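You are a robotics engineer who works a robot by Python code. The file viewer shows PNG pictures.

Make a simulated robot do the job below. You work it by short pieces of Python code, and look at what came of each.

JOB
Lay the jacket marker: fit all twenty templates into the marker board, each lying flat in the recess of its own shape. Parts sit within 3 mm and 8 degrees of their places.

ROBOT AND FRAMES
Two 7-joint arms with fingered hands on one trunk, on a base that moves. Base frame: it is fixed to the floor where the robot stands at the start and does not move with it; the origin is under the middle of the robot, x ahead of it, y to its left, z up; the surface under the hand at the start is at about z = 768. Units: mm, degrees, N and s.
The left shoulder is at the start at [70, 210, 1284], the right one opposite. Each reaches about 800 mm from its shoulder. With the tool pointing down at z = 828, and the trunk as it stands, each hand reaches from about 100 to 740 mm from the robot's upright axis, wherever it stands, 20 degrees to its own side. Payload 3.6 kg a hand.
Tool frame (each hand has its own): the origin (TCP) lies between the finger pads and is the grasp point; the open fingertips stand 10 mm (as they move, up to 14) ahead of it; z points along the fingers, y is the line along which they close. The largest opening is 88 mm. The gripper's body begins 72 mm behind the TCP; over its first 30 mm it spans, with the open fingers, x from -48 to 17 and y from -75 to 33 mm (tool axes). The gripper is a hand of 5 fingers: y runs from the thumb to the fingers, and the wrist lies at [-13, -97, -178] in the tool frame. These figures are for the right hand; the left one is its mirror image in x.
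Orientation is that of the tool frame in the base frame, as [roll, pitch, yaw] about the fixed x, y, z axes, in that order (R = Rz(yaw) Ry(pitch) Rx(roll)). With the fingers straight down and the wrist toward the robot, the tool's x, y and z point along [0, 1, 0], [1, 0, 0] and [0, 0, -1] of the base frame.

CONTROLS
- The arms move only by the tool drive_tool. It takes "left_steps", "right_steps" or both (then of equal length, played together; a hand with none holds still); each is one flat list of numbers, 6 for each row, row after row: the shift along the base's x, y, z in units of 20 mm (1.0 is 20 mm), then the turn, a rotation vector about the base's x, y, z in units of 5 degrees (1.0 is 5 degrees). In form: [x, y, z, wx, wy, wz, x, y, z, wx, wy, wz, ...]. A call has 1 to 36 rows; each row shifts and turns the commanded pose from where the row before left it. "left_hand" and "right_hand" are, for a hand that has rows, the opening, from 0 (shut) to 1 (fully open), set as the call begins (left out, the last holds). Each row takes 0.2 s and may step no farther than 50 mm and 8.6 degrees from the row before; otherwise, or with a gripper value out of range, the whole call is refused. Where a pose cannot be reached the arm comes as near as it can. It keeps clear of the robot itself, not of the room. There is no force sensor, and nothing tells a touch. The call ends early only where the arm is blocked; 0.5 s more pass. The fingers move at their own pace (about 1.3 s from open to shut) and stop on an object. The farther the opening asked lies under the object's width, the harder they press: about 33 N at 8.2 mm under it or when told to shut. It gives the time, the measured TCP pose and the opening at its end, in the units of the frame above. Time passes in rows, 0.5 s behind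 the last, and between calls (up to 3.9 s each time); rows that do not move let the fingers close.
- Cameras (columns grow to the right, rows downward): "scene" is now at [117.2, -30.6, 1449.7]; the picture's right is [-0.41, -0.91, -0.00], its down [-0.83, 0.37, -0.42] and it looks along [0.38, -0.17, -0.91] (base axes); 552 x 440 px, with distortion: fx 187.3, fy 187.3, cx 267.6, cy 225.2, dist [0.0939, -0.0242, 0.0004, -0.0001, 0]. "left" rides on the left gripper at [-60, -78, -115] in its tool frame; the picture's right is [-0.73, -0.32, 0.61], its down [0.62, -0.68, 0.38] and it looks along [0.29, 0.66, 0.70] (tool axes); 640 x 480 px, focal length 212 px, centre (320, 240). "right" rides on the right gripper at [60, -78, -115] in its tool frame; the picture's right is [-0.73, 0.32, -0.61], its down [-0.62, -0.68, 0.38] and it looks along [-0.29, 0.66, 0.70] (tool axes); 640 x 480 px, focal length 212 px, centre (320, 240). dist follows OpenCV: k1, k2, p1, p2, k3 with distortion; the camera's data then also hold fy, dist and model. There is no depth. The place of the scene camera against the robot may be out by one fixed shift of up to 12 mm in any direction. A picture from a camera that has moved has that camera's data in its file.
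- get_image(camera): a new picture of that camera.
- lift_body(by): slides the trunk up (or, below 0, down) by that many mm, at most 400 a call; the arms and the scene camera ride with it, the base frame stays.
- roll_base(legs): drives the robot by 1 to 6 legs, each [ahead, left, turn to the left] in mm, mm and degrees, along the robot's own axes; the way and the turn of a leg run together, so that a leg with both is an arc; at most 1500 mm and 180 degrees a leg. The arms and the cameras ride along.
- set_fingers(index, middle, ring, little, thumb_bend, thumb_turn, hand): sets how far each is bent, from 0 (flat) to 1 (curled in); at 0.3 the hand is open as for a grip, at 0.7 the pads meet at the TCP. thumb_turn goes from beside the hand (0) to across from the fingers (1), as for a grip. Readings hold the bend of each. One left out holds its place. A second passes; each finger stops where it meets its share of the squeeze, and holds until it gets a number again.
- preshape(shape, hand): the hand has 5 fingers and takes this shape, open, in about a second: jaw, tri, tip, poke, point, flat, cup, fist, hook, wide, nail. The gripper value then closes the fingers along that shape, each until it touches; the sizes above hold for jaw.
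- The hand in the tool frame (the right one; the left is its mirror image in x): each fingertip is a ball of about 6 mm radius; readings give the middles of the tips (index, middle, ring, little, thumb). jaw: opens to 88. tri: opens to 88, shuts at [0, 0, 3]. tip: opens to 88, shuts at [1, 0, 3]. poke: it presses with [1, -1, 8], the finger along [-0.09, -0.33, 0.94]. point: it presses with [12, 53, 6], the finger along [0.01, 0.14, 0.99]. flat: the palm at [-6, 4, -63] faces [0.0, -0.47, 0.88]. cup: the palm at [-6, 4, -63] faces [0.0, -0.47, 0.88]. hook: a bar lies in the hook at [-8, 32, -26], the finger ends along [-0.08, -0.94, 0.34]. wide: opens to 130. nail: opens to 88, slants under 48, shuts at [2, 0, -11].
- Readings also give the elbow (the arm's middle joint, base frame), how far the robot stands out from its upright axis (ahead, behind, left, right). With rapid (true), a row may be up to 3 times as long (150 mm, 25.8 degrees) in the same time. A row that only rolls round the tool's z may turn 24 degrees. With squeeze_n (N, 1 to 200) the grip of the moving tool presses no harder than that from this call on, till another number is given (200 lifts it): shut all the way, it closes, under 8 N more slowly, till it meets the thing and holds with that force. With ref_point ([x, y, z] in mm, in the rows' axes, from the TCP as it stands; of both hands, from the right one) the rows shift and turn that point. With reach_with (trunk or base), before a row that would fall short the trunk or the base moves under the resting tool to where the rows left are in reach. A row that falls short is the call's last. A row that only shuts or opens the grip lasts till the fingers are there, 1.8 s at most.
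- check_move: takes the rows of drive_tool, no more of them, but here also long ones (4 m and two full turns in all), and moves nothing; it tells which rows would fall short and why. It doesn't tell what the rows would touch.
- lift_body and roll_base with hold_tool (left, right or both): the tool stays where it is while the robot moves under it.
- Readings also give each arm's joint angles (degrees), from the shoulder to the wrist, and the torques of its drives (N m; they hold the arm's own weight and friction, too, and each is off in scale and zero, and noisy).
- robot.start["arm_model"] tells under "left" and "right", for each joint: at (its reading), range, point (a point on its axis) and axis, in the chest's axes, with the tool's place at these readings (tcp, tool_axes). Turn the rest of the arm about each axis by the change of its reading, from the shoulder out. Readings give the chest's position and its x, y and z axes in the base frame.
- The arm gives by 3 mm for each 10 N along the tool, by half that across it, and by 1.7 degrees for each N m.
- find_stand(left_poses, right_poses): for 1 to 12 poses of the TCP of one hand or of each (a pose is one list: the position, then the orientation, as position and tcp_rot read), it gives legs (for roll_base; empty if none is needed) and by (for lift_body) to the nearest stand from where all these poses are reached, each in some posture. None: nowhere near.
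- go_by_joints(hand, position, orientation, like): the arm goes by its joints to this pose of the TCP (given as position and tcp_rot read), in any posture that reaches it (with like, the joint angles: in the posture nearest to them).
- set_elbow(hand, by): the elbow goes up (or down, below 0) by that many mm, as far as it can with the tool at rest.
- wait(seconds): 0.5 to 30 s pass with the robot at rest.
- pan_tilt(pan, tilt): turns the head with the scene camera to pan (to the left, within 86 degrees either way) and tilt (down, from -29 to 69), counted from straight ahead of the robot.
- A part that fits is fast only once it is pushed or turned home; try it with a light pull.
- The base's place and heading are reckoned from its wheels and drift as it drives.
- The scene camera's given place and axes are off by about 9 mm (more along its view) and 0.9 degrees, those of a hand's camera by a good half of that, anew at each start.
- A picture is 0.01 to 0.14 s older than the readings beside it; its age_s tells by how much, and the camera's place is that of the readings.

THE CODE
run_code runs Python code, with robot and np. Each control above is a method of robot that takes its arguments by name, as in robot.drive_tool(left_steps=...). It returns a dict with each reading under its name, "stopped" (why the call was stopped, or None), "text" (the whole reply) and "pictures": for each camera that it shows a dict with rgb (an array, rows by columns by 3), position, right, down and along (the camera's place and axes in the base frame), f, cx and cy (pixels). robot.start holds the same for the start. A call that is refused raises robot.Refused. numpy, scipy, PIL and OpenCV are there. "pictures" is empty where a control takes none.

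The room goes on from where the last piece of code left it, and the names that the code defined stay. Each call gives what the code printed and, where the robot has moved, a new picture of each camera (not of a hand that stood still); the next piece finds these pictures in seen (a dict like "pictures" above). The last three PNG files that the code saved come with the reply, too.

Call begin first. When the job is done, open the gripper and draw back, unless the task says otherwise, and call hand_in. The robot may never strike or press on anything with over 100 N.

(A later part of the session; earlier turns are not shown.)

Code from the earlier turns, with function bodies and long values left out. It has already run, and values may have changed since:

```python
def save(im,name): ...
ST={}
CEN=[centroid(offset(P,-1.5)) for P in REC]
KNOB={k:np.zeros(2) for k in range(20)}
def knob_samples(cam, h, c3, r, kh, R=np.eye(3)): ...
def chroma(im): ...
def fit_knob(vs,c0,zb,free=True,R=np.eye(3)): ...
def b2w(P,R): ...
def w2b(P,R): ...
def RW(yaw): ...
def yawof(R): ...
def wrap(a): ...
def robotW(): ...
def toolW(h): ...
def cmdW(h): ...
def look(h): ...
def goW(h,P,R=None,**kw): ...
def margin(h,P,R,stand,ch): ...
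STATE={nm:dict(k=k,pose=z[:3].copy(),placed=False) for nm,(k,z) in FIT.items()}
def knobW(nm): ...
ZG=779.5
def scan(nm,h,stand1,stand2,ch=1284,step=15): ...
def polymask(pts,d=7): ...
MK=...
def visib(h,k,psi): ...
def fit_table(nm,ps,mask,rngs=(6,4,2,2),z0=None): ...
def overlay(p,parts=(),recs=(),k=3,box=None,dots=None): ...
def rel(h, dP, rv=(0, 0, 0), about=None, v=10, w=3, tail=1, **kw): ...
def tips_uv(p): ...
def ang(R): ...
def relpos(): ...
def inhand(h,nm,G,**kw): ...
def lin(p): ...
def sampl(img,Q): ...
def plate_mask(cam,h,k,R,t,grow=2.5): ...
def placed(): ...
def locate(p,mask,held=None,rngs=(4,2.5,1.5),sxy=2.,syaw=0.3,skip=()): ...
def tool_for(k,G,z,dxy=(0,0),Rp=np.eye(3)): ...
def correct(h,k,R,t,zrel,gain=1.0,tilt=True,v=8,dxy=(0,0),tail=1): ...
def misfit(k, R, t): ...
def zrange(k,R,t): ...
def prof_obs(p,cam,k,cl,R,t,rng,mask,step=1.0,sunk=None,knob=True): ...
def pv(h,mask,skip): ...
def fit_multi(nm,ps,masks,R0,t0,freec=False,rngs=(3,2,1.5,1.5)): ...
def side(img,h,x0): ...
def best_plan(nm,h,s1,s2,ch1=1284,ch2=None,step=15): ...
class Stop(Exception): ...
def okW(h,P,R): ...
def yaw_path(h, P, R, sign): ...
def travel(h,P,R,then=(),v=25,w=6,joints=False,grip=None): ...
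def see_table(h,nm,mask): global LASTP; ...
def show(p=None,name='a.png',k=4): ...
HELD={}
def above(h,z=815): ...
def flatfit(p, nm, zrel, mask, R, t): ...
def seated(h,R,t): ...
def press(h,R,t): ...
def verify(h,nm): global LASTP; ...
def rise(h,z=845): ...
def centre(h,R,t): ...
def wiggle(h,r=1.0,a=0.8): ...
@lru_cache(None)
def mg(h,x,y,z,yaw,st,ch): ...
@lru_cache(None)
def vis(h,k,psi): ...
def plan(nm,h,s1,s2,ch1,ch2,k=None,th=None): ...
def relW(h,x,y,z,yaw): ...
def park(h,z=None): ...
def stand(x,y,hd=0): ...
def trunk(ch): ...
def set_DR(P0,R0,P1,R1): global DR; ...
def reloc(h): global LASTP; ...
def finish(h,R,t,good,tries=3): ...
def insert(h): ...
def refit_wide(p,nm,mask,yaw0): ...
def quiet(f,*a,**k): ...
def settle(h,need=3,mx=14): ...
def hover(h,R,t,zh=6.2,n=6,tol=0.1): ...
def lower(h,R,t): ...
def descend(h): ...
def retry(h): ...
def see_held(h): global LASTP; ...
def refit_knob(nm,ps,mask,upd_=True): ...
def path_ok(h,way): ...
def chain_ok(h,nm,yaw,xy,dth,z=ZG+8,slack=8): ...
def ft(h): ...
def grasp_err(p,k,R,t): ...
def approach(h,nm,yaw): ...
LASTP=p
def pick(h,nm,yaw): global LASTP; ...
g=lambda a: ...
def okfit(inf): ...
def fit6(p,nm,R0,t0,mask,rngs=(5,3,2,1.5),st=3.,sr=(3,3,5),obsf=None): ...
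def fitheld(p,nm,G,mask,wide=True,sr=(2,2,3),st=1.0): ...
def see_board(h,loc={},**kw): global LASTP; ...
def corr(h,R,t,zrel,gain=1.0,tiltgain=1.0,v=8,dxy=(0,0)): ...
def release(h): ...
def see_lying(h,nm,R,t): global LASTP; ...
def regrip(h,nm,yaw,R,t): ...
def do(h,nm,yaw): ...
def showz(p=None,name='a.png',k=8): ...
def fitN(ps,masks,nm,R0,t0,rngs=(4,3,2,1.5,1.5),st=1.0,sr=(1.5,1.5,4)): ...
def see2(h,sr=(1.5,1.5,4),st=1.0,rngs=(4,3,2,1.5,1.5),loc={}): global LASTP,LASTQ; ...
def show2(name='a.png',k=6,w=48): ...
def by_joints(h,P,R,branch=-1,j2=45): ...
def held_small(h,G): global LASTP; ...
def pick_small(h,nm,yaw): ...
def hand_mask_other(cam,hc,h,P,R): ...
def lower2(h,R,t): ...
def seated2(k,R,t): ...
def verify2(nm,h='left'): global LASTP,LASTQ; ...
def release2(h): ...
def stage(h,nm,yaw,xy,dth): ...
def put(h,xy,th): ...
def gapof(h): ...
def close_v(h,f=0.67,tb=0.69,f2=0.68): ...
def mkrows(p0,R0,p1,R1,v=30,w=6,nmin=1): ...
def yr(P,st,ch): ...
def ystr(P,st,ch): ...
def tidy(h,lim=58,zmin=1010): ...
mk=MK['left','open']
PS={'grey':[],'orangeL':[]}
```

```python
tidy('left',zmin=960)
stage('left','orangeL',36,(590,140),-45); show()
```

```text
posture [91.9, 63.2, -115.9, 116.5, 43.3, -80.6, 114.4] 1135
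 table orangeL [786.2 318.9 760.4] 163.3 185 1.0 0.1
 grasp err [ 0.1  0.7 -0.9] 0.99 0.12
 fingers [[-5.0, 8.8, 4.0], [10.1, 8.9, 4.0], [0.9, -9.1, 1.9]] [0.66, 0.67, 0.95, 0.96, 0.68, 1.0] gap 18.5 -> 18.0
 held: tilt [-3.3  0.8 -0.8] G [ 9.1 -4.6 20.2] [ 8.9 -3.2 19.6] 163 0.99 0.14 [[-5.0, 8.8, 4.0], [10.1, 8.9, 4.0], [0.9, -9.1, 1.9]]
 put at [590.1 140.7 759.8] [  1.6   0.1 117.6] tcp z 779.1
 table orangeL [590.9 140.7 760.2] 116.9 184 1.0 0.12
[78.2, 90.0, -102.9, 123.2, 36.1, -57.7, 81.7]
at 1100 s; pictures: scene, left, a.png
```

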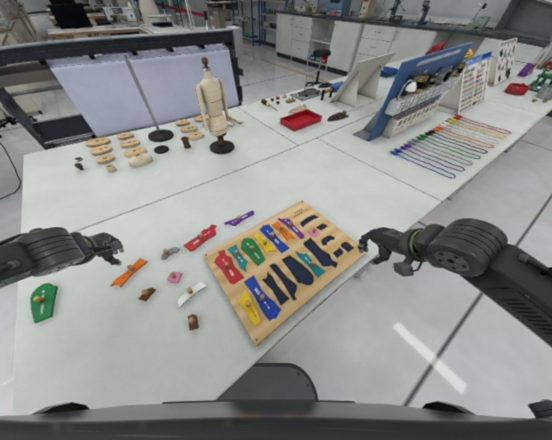

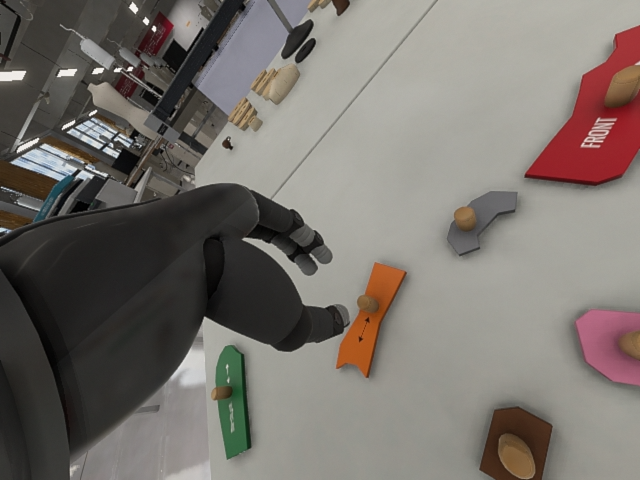

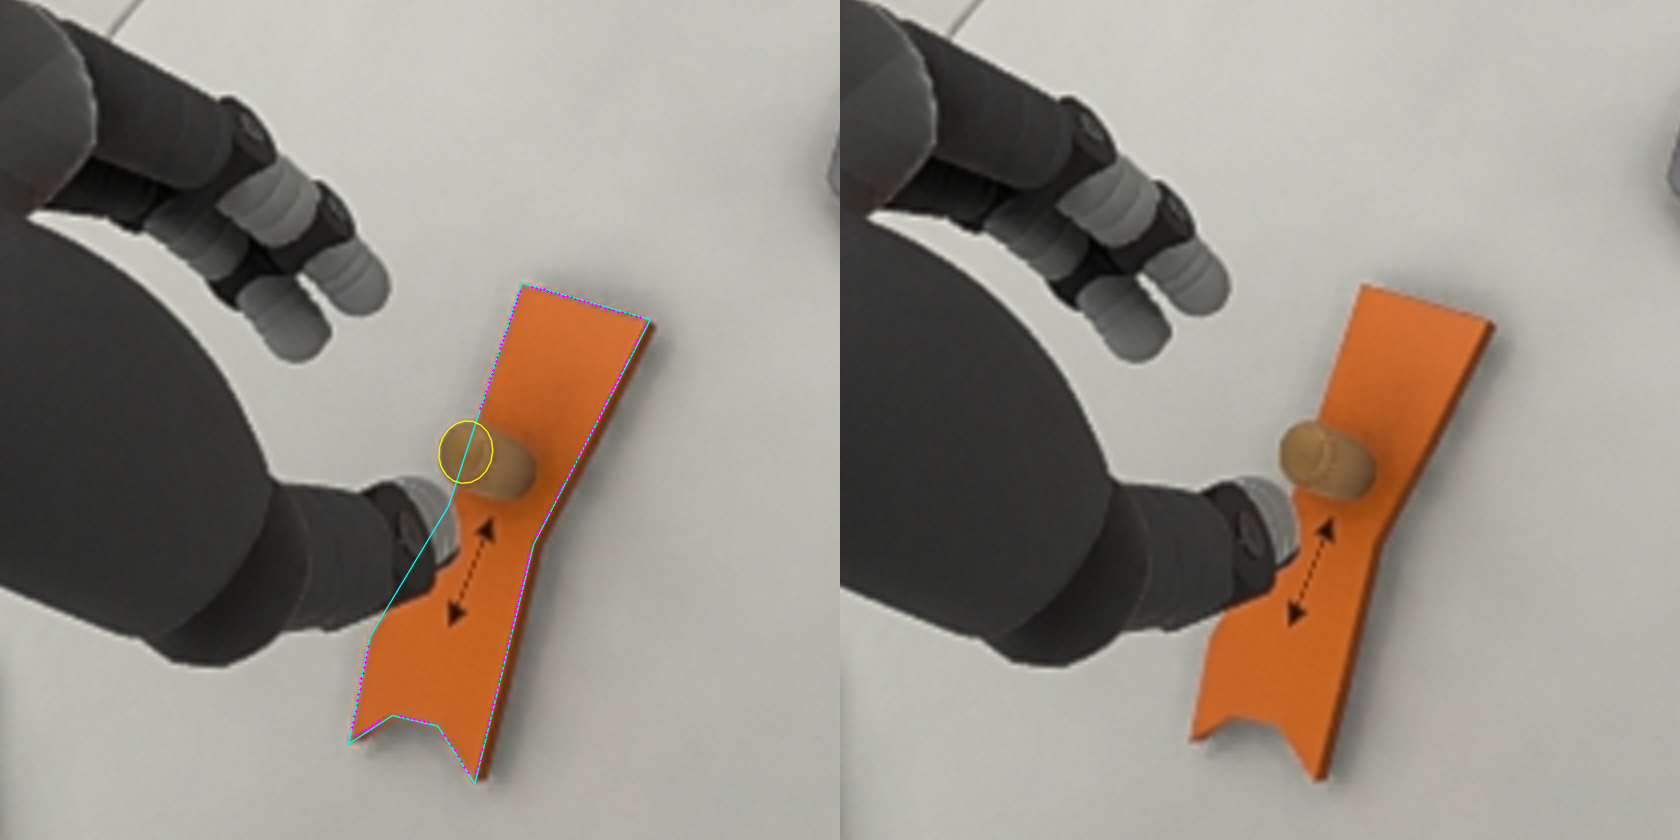

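```python
trunk(1230); tidy('left',zmin=980)
st=tuple(robotW().round()); ch=round(ST['chest position'][2])
for P in [knobW('greenF'),(480,260),(500,260),(520,280)]: print(f'{str(np.round(P)):22s}',ystr(P,st,ch))
print(chain_ok('left','greenF',55,np.array([490.,265]),-60,ZG,slack=6))
```

```text
chest 1230.1
posture [80.2, 90.8, -103.1, 124.0, 37.8, -58.8, 80.3] 1212
[633. 343.]            ....#####################
[480 260]              ################....#####
[500 260]              #########################
[520 280]              #########################
(True, 'every row is in reach')
at 1105 s; pictures: scene, right, left
```

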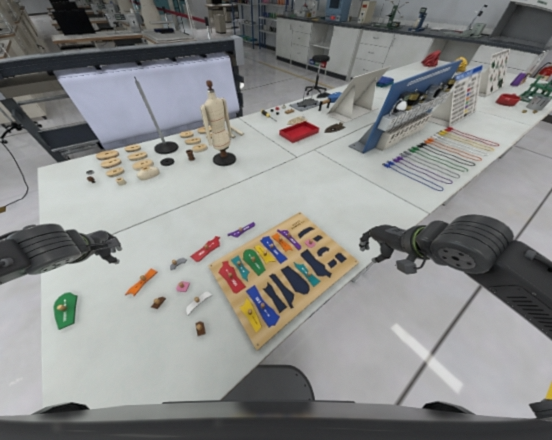

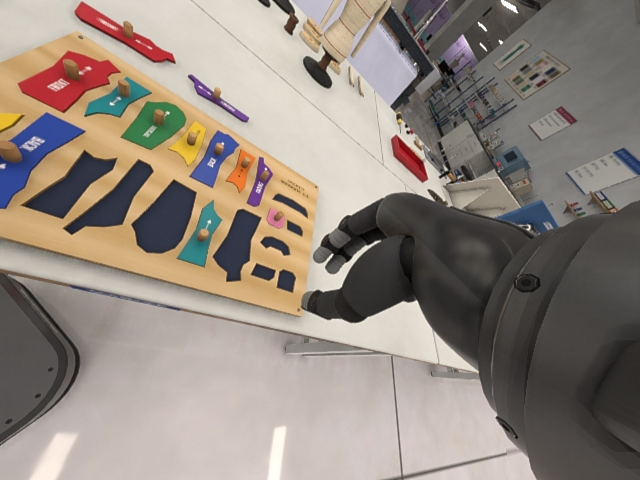

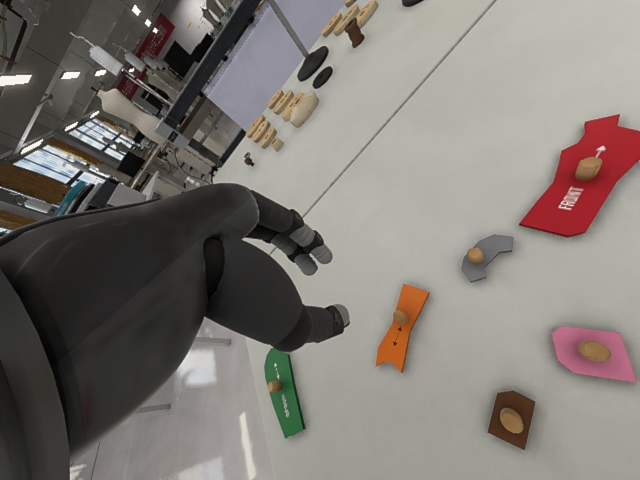

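```python
travel('left',[680,130,890],RW(-20),v=20,w=5); print(ST['left_joint angles'],ST['left_elbow'])
tidy('left',lim=50,zmin=980)
```

```text
[77.2, 79.9, -105.0, 97.1, 48.8, -36.5, 58.2] [516.4, 211.2, 1203.9]
posture [3.5, 55.9, -2.4, 96.9, 41.0, -61.5, 25.8] 1056
at 1110 s; pictures: scene, left
```

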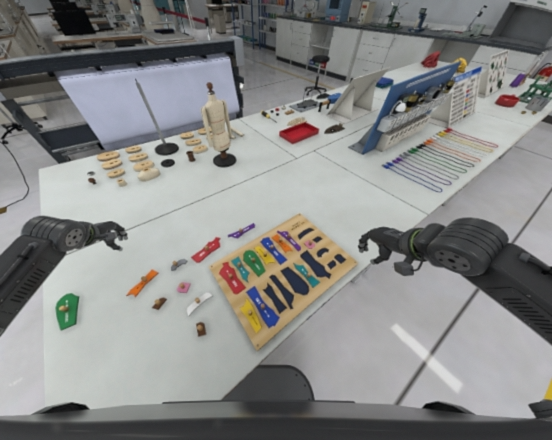

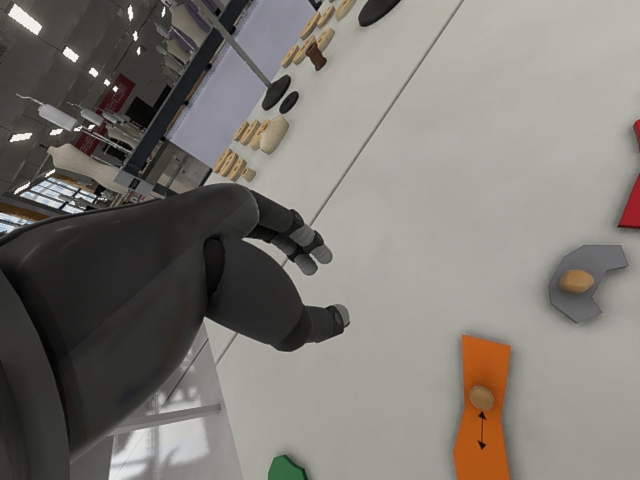

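```python
pick('left','greenF',56); show(); print(ST['left_joint angles'],ST['left_elbow'],ang(LASTP['fit'][1]))
```

```text
table greenF [634.3 344.  760.4] 177.0 220 1.0 0.07
 grasp err [-0.2  0.  -0.1] 0.99 0.07
 fingers [[-5.5, 7.7, 2.9], [10.2, 9.3, 4.2], [1.1, -9.7, 2.5]] [0.7, 0.67, 0.95, 0.96, 0.69, 1.0] gap 18.4 -> 18.2
 held: tilt [-2.4  0.3 -4. ] G [ 2.3 -0.2 19.4] [ 3.6  0.9 19.6] 197 1.0 0.19 [[-5.5, 7.7, 2.9], [10.2, 9.3, 4.2], [1.6, -10.7, 2.3]]
[-22.4, 74.2, -2.1, 92.9, 33.9, -74.6, 108.9] [466.4, 279.0, 1139.1] [  1.76824941   0.1595849  172.60111778]
at 1124 s; pictures: scene, left, a.png
```

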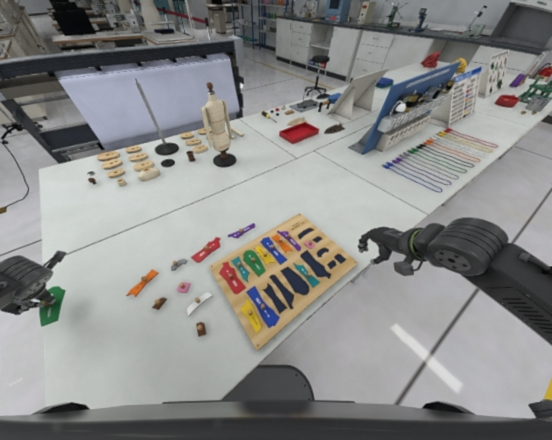

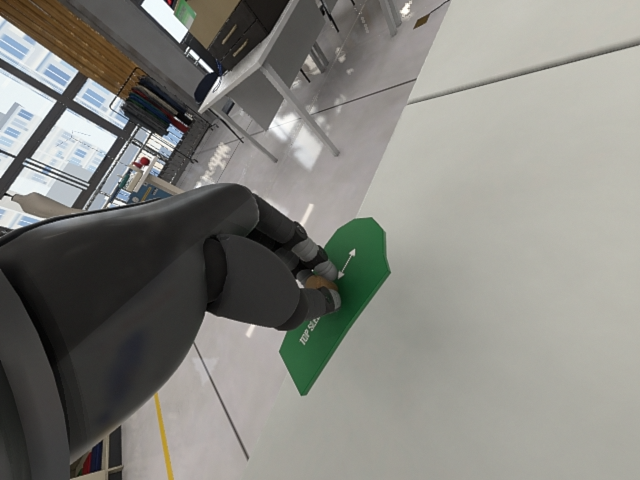

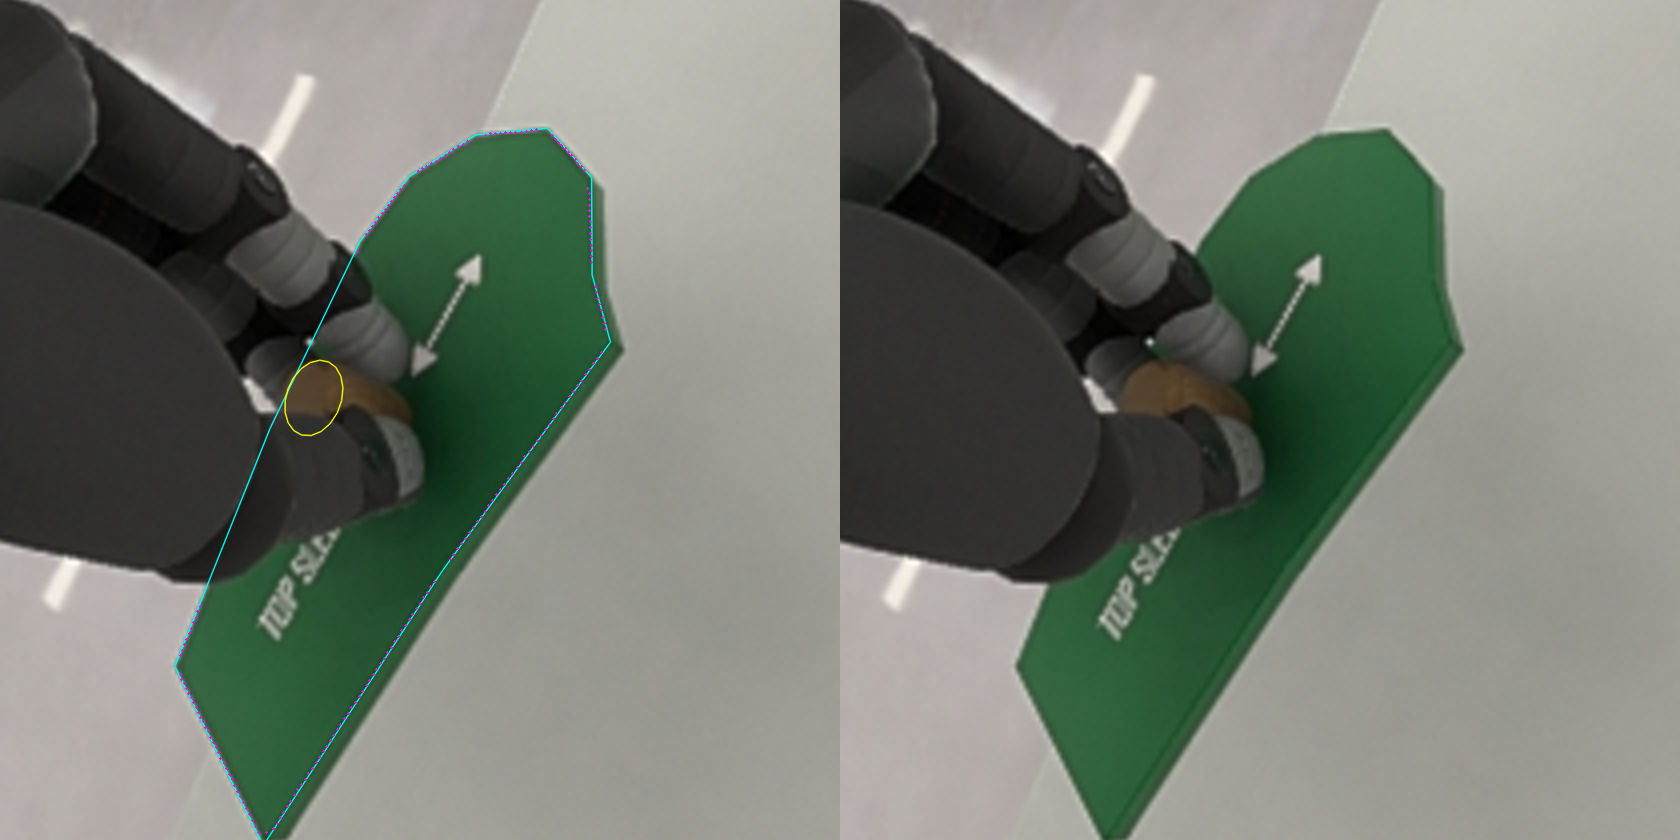

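```python
travel('left',[640,50,865],RW(-40),v=20,w=5); print(ST['left_joint angles'],ST['left_elbow'])
R,t,inf=see_held('left'); print(HELD['left'][1][1],ang(R),inf['fr'])
stand(-25,-230,0)
R,t,inf=see_held('left'); print(HELD['left'][1][1],ang(R),inf['fr'],toolW('left')[0],toolW('right')[0])
```

```text
[17.4, 63.6, -31.4, 98.7, 49.0, -48.0, 23.3] [486.9, 202.6, 1093.0]
[ 3.43159932  0.66823194 19.63333474] [ 2.17215945  0.11960411 75.97137115] 0.99
stand [ -28.3 -234.2    1. ]
[ 3.54071816  0.76677634 19.56053551] [  2.35274357   0.27009485 112.88352441] 0.98 [478.57252185 156.49262798 866.9       ] [ 383.50878658 -499.82816724  977.2       ]
at 1135 s; pictures: scene, right, left
```

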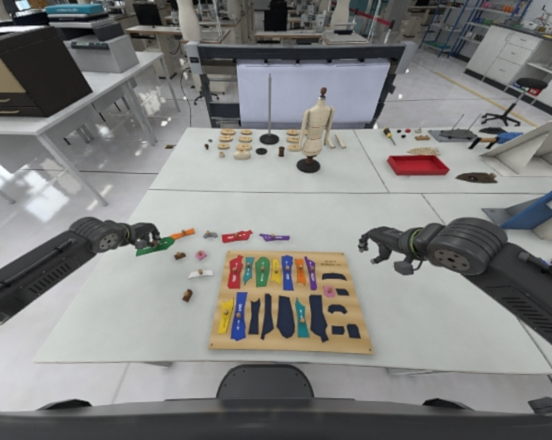

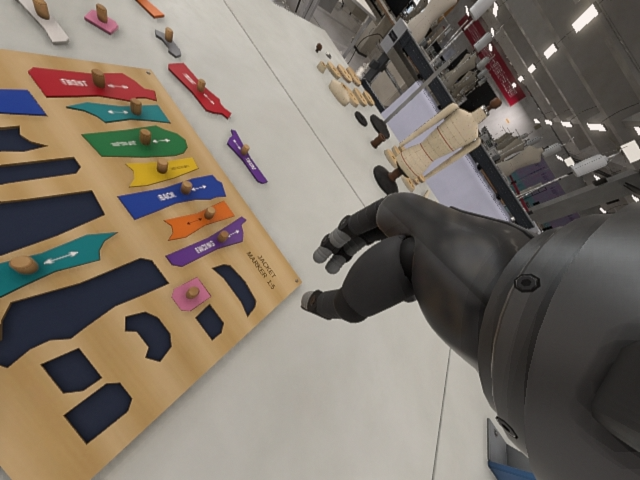

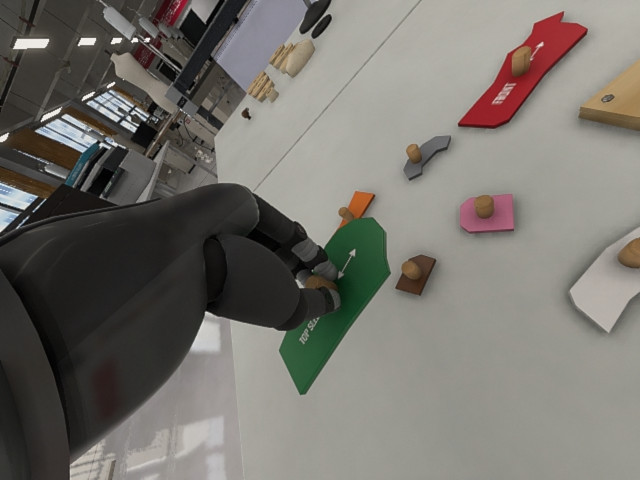

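```python
travel('left',[400,-100,870],RW(-70),v=20,w=5); reloc('left'); print(ST['left_joint angles'])
insert('left'); print(ST['left_joint angles'])
```

```text
reloc 1076 1.0 0.16
drift fix [-1.2  3.9  0.1] 0.4 DR [-0.84 -0.12 -0.35]
[30.3, 48.0, -50.0, 111.7, 68.4, -59.5, -26.3]
 err [-1.3 -1.2 46.9  0.1  0.3 -0.4] mis 0.96 z [46.6 47.2] | loc 488 0.12 | part 190 0.93 0.96 0.12 dG [-0.1 -0.   0.2] [-0.1  0.1 -0.6]
 settled after 3 err [-1.1 -1.3 47.   0.   0.4 -0.5] width 2.8
 err [-0.7 -0.2 28.4  0.1 -0.2 -0.4] mis 0.1 z [28.2 28.6] | loc 462 0.14 | part 186 0.91 0.96 0.16 dG [-0.1 -0.1 -0. ] [-0.  -0.1  0.1]
 settled after 2 err [ 1.   1.1 11.3 -0.3  0.2 -0.1] width 2.8
 err [-0.1 -0.   6.9 -0.5  0.3  0.3] mis -0.3 z [6.3 7.4] | loc 432 0.18 | part 183 0.88 0.95 0.11 dG [ 0.1  0.2 -0. ] [-0.3  0.   0. ]
 err [-0.7  0.2 -0.  -0.3  0.1 -0.2] mis 0.18 z [-0.2  0.2] | loc 413 0.18 | part 196 0.97 0.97 0.09 dG [-0.3  1.  -0.9] [ 0.3 -0.2 -0.6]
  as seated: [-0.77  0.24] -0.05 mis 0.21 0.97 0.13 -> True
 err [-0.5  0.4  0.  -0.2  0.3 -0.1] mis 0.04 z [-0.4  0.4] | loc 418 0.17 | part 195 0.99 1.0 0.12 dG [ 0.1 -0.6 -0. ] [0.  0.2 0.2]
  as seated: [-0.64  0.45] 0.21 mis 0.15 0.98 0.17 -> True
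 released greenF free fit [-0.79  0.13 -0.42 -0.42 -0.33  0.56] 0.98 0.16 | flat [-0.72  0.43] 0.35 mis 0.19 0.99 0.15 | loc 440 0.17
[36.0, 22.6, -70.8, 109.3, 67.5, -69.0, -46.0]
at 1156 s; pictures: scene, left, a.png
```

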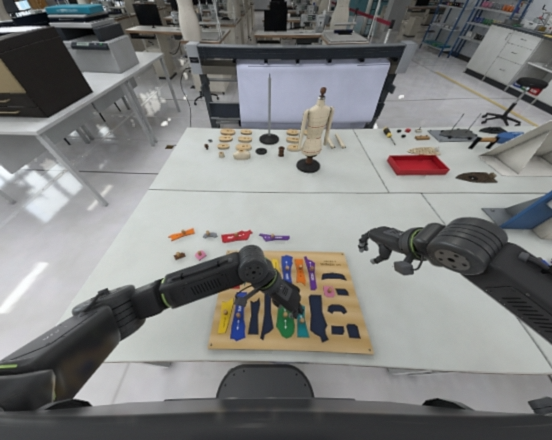

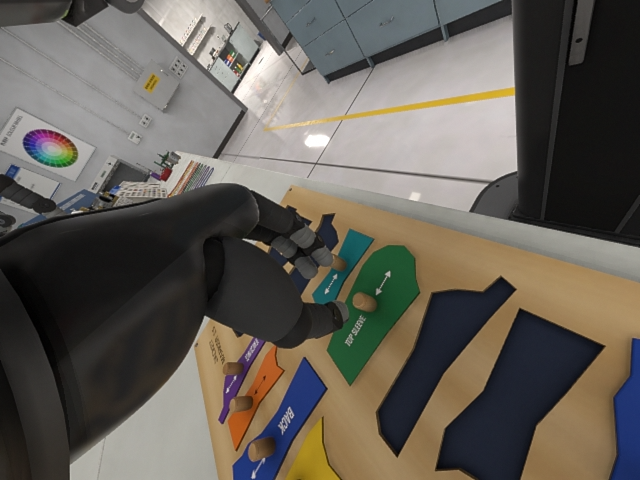

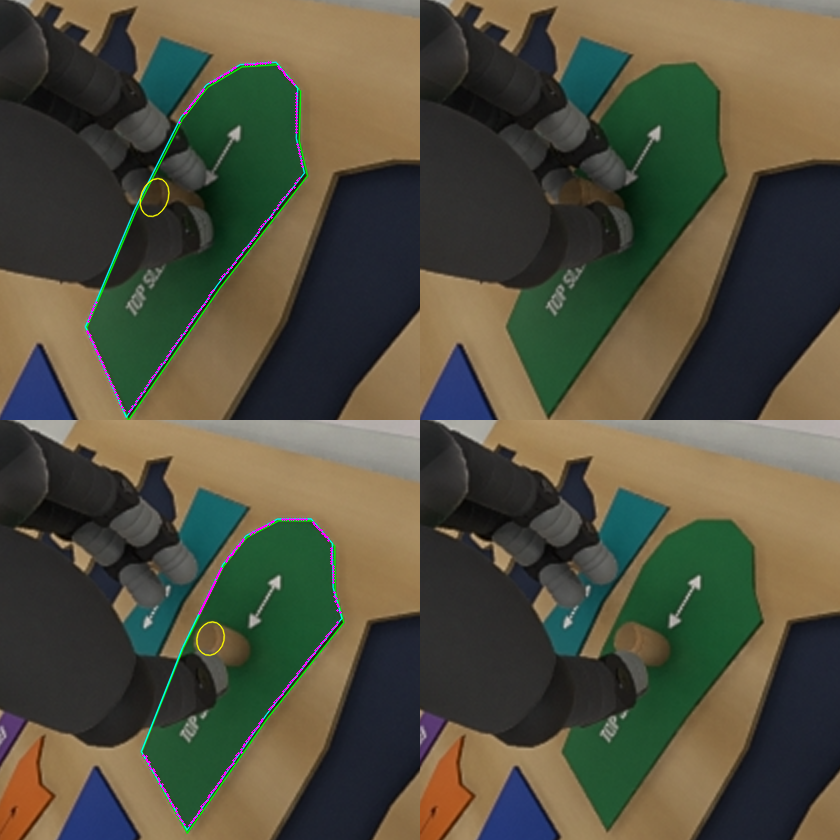

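```python
print(STATE['redF']['pose'],STATE['orangeL']['pose'])
do('left','redF',-10)
```

```text
[586.06831952 -89.98544262 105.19744406] [590.85467017 140.66293596 116.9427044 ]
 table redF [585.7 -90.9 760.5] 105.2 235 1.0 0.08
 grasp err [ 0.6 -0.4  0.1] 1.0 0.08
 fingers [[-4.3, 8.6, 2.7], [10.4, 8.5, 4.5], [1.4, -10.3, 3.2]] [0.68, 0.67, 0.95, 0.96, 0.69, 1.0] gap 17.2 -> 18.9
 held: tilt [-0.1  2.  -2.5] G [ 2.   0.5 19.2] [ 3.6  1.2 18.9] 226 1.0 0.18 [[-4.8, 8.1, 4.5], [10.4, 8.5, 4.5], [0.9, -9.1, 2.7]]
 err [-1.1 -0.9 46.6 -0.5 -0.3  0.6] mis 1.05 z [46.1 47.1] | loc 358 0.21 | part 216 0.94 0.99 0.16 dG [-0.3  0.   0.1] [-0.4 -0.3  0.5]
 settled after 3 err [-1.2 -1.1 46.6 -0.6 -0.3  0.6] width 3.5
 err [ 0.6  1.2 28.5 -0.1  0.1 -0.4] mis 1.0 z [28.4 28.7] | loc 276 0.21 | part 219 0.94 0.97 0.11 dG [ 0.1 -0.1  0.1] [0.1 0.1 0. ]
 settled after 2 err [-1.  -1.3 10.7  0.3  0.   0.1] width 3.5
 err [-0.1  0.2  6.8  0.3  0.   0.1] mis -0.38 z [6.6 6.9] | loc 305 0.16 | part 216 0.95 1.0 0.09 dG [0. 0. 0.] [ 0.  -0.   0.1]
 err [-0.2  0.4 -0.  -0.   0.1  0.2] mis 0.04 z [-0.1  0.1] | loc 322 0.18 | part 226 1.0 1.0 0.1 dG [ 0.1  0.1 -0.3] [-0.3  0.1  0.1]
  as seated: [-0.19  0.41] 0.28 mis 0.07 1.0 0.1 -> True
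 released redF free fit [ 0.06  0.85  0.32  0.37  0.53 -0.14] 1.0 0.11 | flat [-0.02  0.72] 0.03 mis 0.13 1.0 0.23 | loc 282 0.18
[42.7, 4.5, -77.6, 92.5, 66.0, -66.2, -39.0]
at 1190 s; pictures: scene, left, a.png
```

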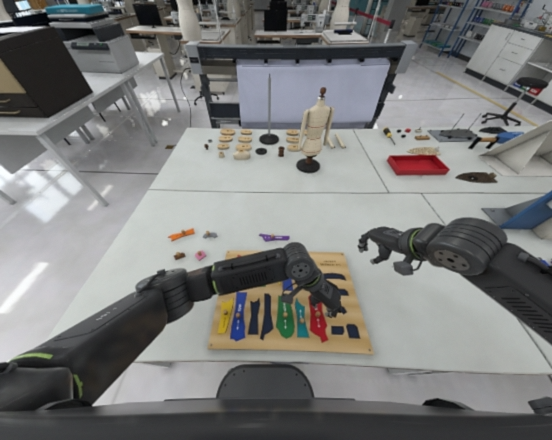

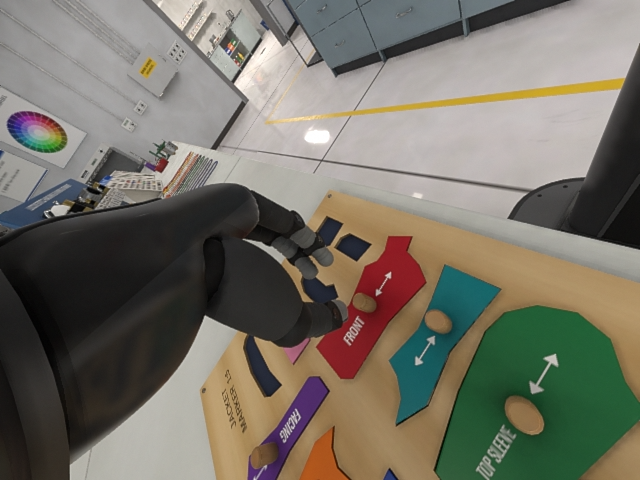

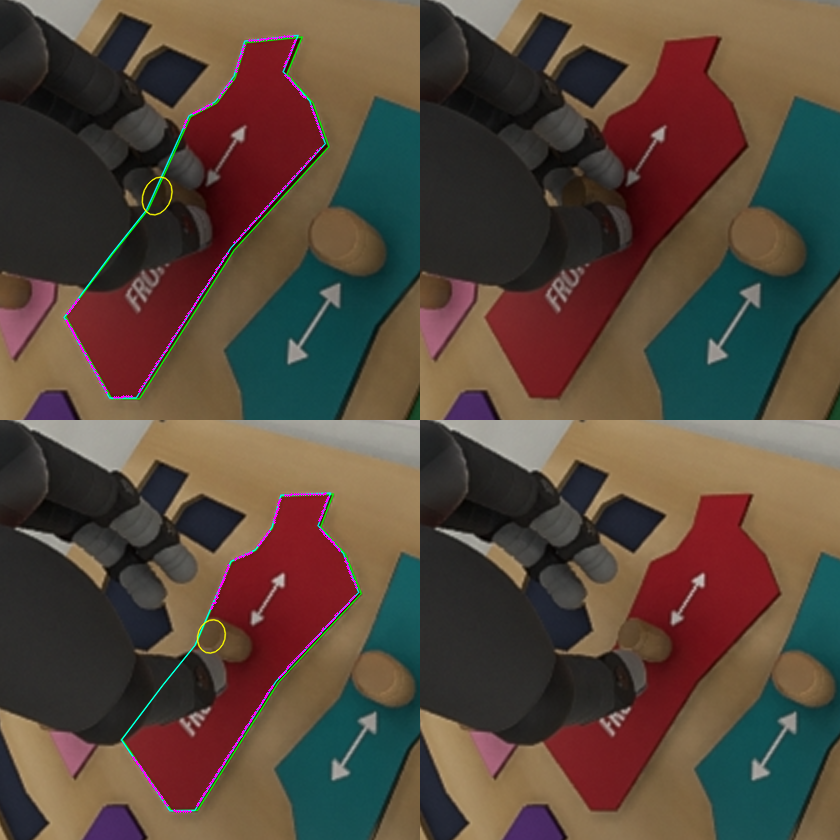

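```python
do('left','orangeL',-3)
```

```text
table orangeL [591.1 141.2 760.4] 117.0 183 1.0 0.1
 grasp err [-0.6  0.3  0.9] 0.97 0.12
 fingers [[-4.6, 8.8, 3.7], [10.6, 12.3, 5.5], [0.5, -7.5, 3.3]] [0.66, 0.64, 0.95, 0.96, 0.7, 1.0] gap 18.2 -> 18.1
 held: tilt [-2.4  6.3 -3.9] G [ 9.5 -4.9 18.4] [10.3 -0.5 18.8] 146 0.99 0.09 [[-4.6, 9.5, 3.2], [10.6, 12.3, 5.5], [0.7, -5.7, 2.7]]
 err [-0.5 -2.9 47.5  0.8  0.1  0.4] mis 2.58 z [47.2 47.8] | loc 490 0.15 | part 138 0.92 0.97 0.13 dG [-0.   0.1  0. ] [ 0.8 -0.2  0.3]
 settled after 3 err [-0.3 -2.8 47.4  0.8  0.2  0.2] width 1.7
 err [-0.5  0.2 26.2 -0.2 -0.3 -0.3] mis -0.06 z [25.9 26.6] | loc 358 0.14 | part 141 0.92 0.96 0.11 dG [-0. -0.  0.] [-0.3 -0.   0. ]
 settled after 2 err [ 0.1  0.5 12.5 -0.7  0.   0.3] width 1.7
 err [-0.3  0.6  6.1  0.2  0.5 -0.4] mis 0.31 z [5.5 6.7] | loc 360 0.15 | part 136 0.89 0.96 0.1 dG [ 0.  -0.1 -0. ] [ 0.4  0.4 -0.2]
 err [-0.2  0.6  5.6  0.4  0.4 -0.3] mis 0.19 z [5.1 6.1] | loc 359 0.14 | part 136 0.9 0.96 0.1 dG [-0.  -0.1 -0.1] [ 0.1  0.3 -0.2]
 err [ 0.7  0.1  6.2  0.4  0.4 -0.1] mis 0.11 z [5.7 6.6] | loc 361 0.14 | part 135 0.9 0.98 0.1 dG [ 0. -0. -0.] [-0.  0. -0.]
 err [-0.2 -0.3  1.1  0.5  0.4 -0.2] mis -0.1 z [0.6 1.6] | loc 353 0.14 | part 136 0.93 1.0 0.09 dG [-0.2 -0.2 -0.2] [ 0.1 -0.  -0.1]
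  as seated: [-0.37 -1.44] 0.04 mis 0.85 0.71 0.17 -> False
 retry
 err [ 1.2 -0.3 14.4  0.1 -0.2  0.3] mis 0.51 z [14.2 14.6] | loc 359 0.15 | part 146 0.99 1.0 0.11 dG [0.1 0.3 0.3] [-0.4 -0.5  0.5]
 settled after 3 err [ 1.2 -0.4 14.4  0.1 -0.2  0.3] width 1.7
 settled after 2 err [-0.3  0.1 12.8 -0.3  0.3  0.3] width 1.7
 err [-0.5 -0.5  5.9  0.1  0.8 -0.4] mis 0.22 z [5.  6.6] | loc 361 0.15 | part 139 0.92 0.97 0.09 dG [ 0.  -0.1 -0.1] [ 0.4  0.5 -0.3]
 err [-0.4  0.1  5.2  0.3  0.6 -0.3] mis -0.14 z [4.6 5.8] | loc 355 0.15 | part 137 0.9 0.96 0.09 dG [-0. -0. -0.] [ 0.1  0.2 -0.1]
 err [-0.6 -0.2  0.1  0.1  0.2 -0. ] mis -0.07 z [-0.2  0.3] | loc 345 0.15 | part 145 0.95 0.96 0.12 dG [-0.  -0.1 -0.4] [-0.1 -0.3  0.1]
  as seated: [-0.58 -0.25] 0.2 mis 0.02 0.96 0.11 -> True
 released orangeL free fit [ 0.53 -0.19 -0.15 -0.29  0.29 -0.22] 1.0 0.11 | flat [ 0.51 -0.03] -0.0 mis -0.13 1.0 0.14 | loc 367 0.15
[31.2, 42.0, -65.3, 117.2, 81.4, -64.4, -61.4]
at 1236 s; pictures: scene, left, a.png
```

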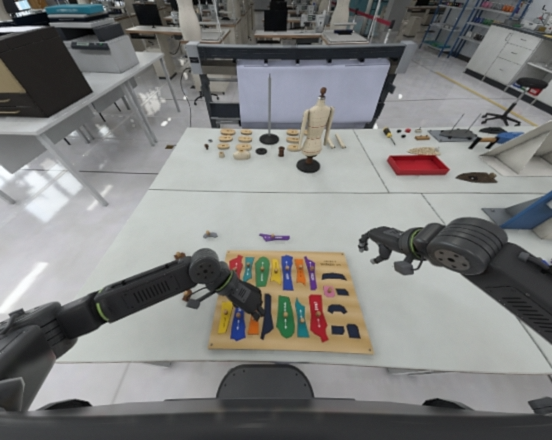

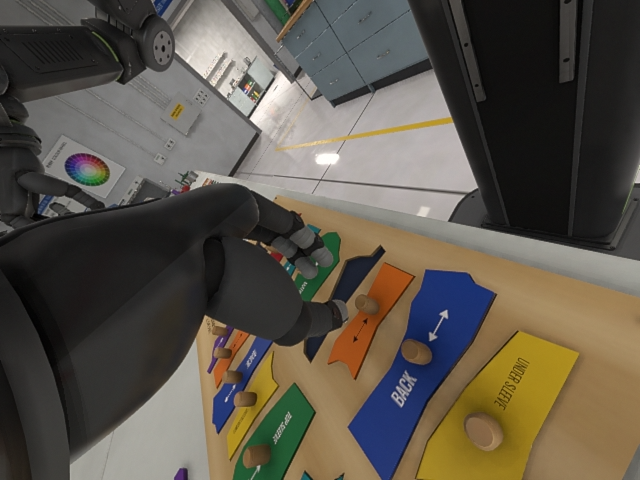

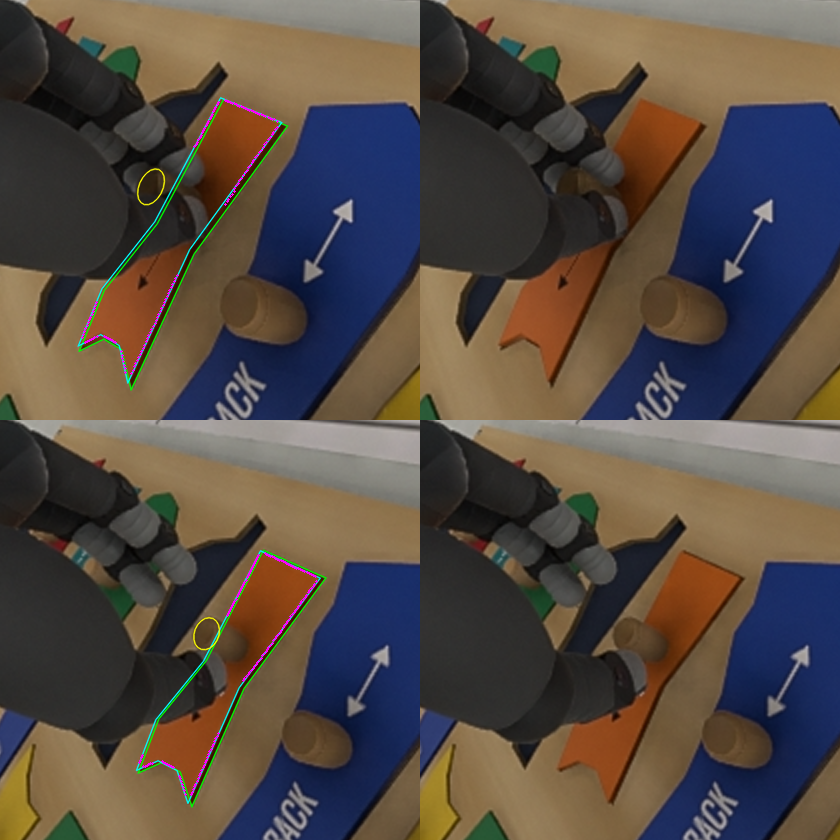

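```python
park('left'); tidy('right')
print(STATE['purpleL']['pose'])
for y in (20,30,40): print(y,chain_ok('right','purpleL',y,CEN[10]+KNOB[10],-wrap(STATE['purpleL']['pose'][2])))
```

```text
posture [-6.9, 57.3, 5.2, 136.6, 52.6, -76.0, 18.6] 1064
[ 585.3865391  -252.26047698  -89.94559591]
20 (True, 'every row is in reach')
30 (True, 'every row is in reach')
40 (True, 'every row is in reach')
at 1242 s; pictures: scene, left
```

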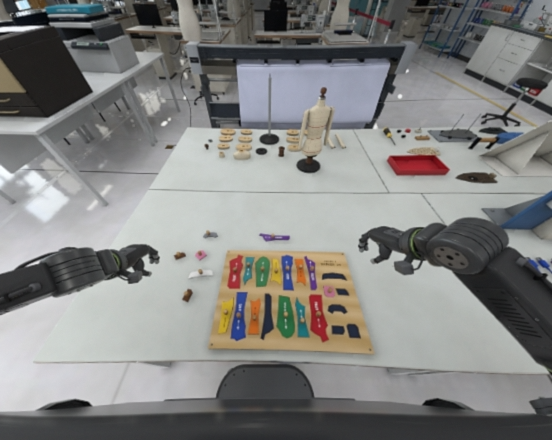

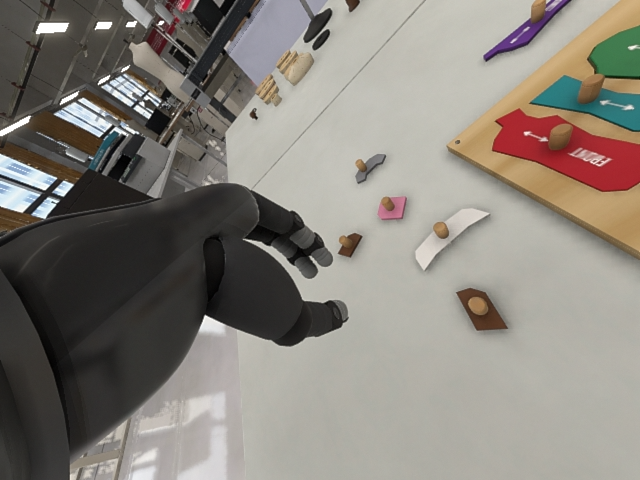

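```python
pick('right','purpleL',35); show(); print(ST['right_joint angles'],ang(LASTP['fit'][1]))
```

```text
table purpleL [ 585.  -252.8  760. ] -89.9 230 1.0 0.07
 grasp err [-0.5  0.1 -0.7] 0.99 0.08
 fingers [[5.5, 8.0, 4.4], [-10.8, 7.4, 4.0], [-1.7, -9.6, 3.2]] [0.67, 0.67, 0.95, 0.97, 0.69, 1.0] gap 19.6 -> 17.3
 held: tilt [1.2 4.  2.2] G [-8.1 -4.  20. ] [-8.8 -1.7 19.5] 193 0.98 0.17 [[6.2, 7.4, 4.2], [-10.8, 7.4, 4.0], [-1.7, -9.6, 3.2]]
[42.9, 13.5, -49.1, 70.8, 35.1, -56.6, 6.4] [ -2.80313955   1.47734743 -87.59155475]
at 1258 s; pictures: scene, right, a.png
```

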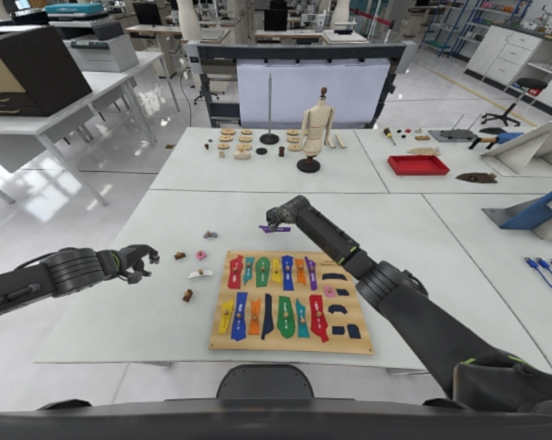

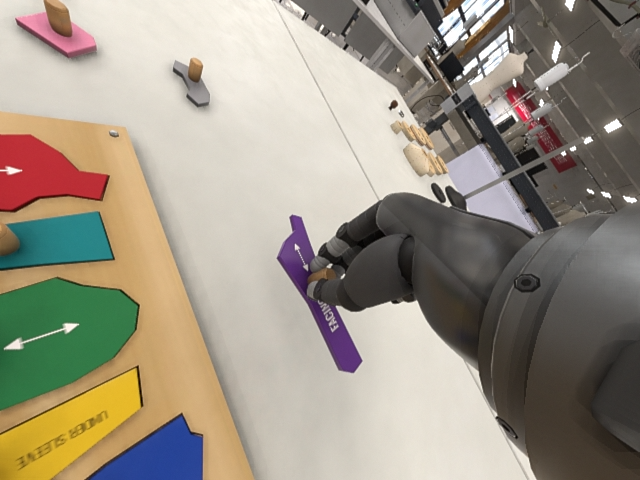

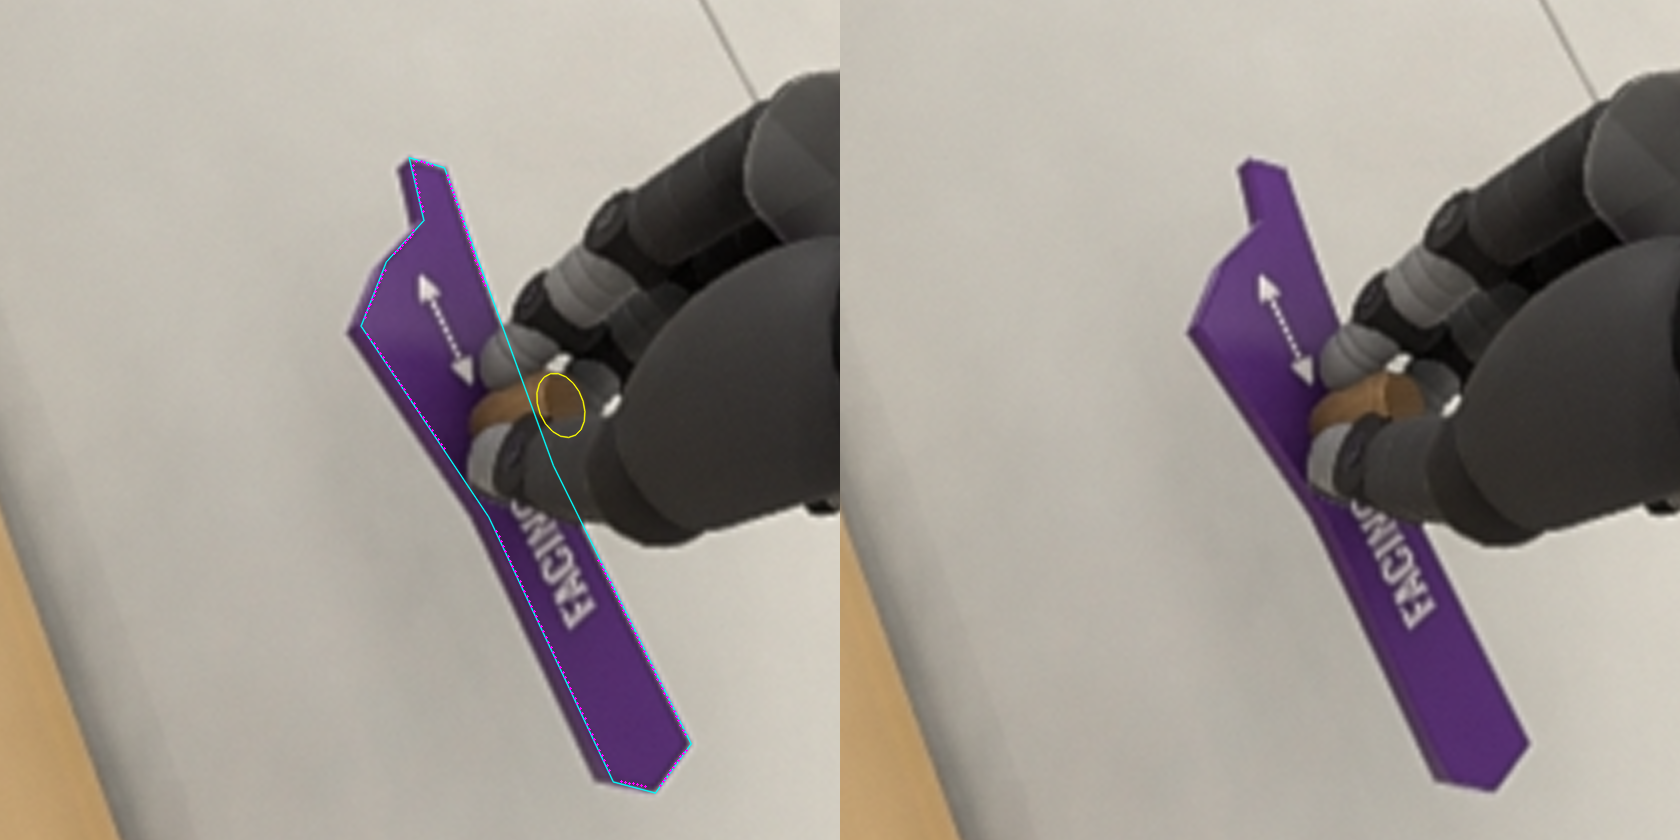

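```python
insert('right'); print(ST['right_joint angles'])
```

```text
err [-0.5  0.6 46.9 -0.5  0.3 -0.2] mis 0.19 z [46.4 47.3] | loc 604 0.25 | part 184 0.91 0.97 0.13 dG [0. 0. 0.] [-0.4  0.3 -0.3]
 settled after 3 err [-0.3  0.5 47.  -0.5  0.5 -0.1] width 4.2
 err [-1.6  0.  28.3  1.9 -0.9 -1.1] mis 1.19 z [27.  29.7] | loc 540 0.21 | part 147 0.73 0.99 0.16 dG [0.3 0.7 0.8] [ 1.9 -0.9 -0.9]
 settled after 3 err [ 1.  -0.9 11.1 -1.   0.7  1. ] width 4.2
 err [ 0.   0.   6.8 -0.7  0.1  0.3] mis -0.21 z [6.5 7.1] | loc 452 0.29 | part 163 0.82 0.98 0.09 dG [ 0.1  0.  -0.1] [-0.3 -0.2 -0.2]
 err [-0.1 -0.4  0.  -0.5  0.5  0.4] mis 0.26 z [-0.6  0.5] | loc 428 0.28 | part 193 0.98 1.0 0.11 dG [-0.1 -0.1 -0.4] [0.2 0.3 0.1]
  as seated: [-0.32 -0.23] -0.08 mis -0.24 0.98 0.2 -> True
 released purpleL free fit [-0.31 -0.3  -0.14 -1.56  0.54  0.09] 0.97 0.12 | flat [-0.5  -0.12] -0.21 mis -0.15 0.96 0.19 | loc 495 0.25
[37.2, 35.9, -71.2, 116.2, 75.1, -68.1, -55.1]
at 1276 s; pictures: scene, right, a.png
```

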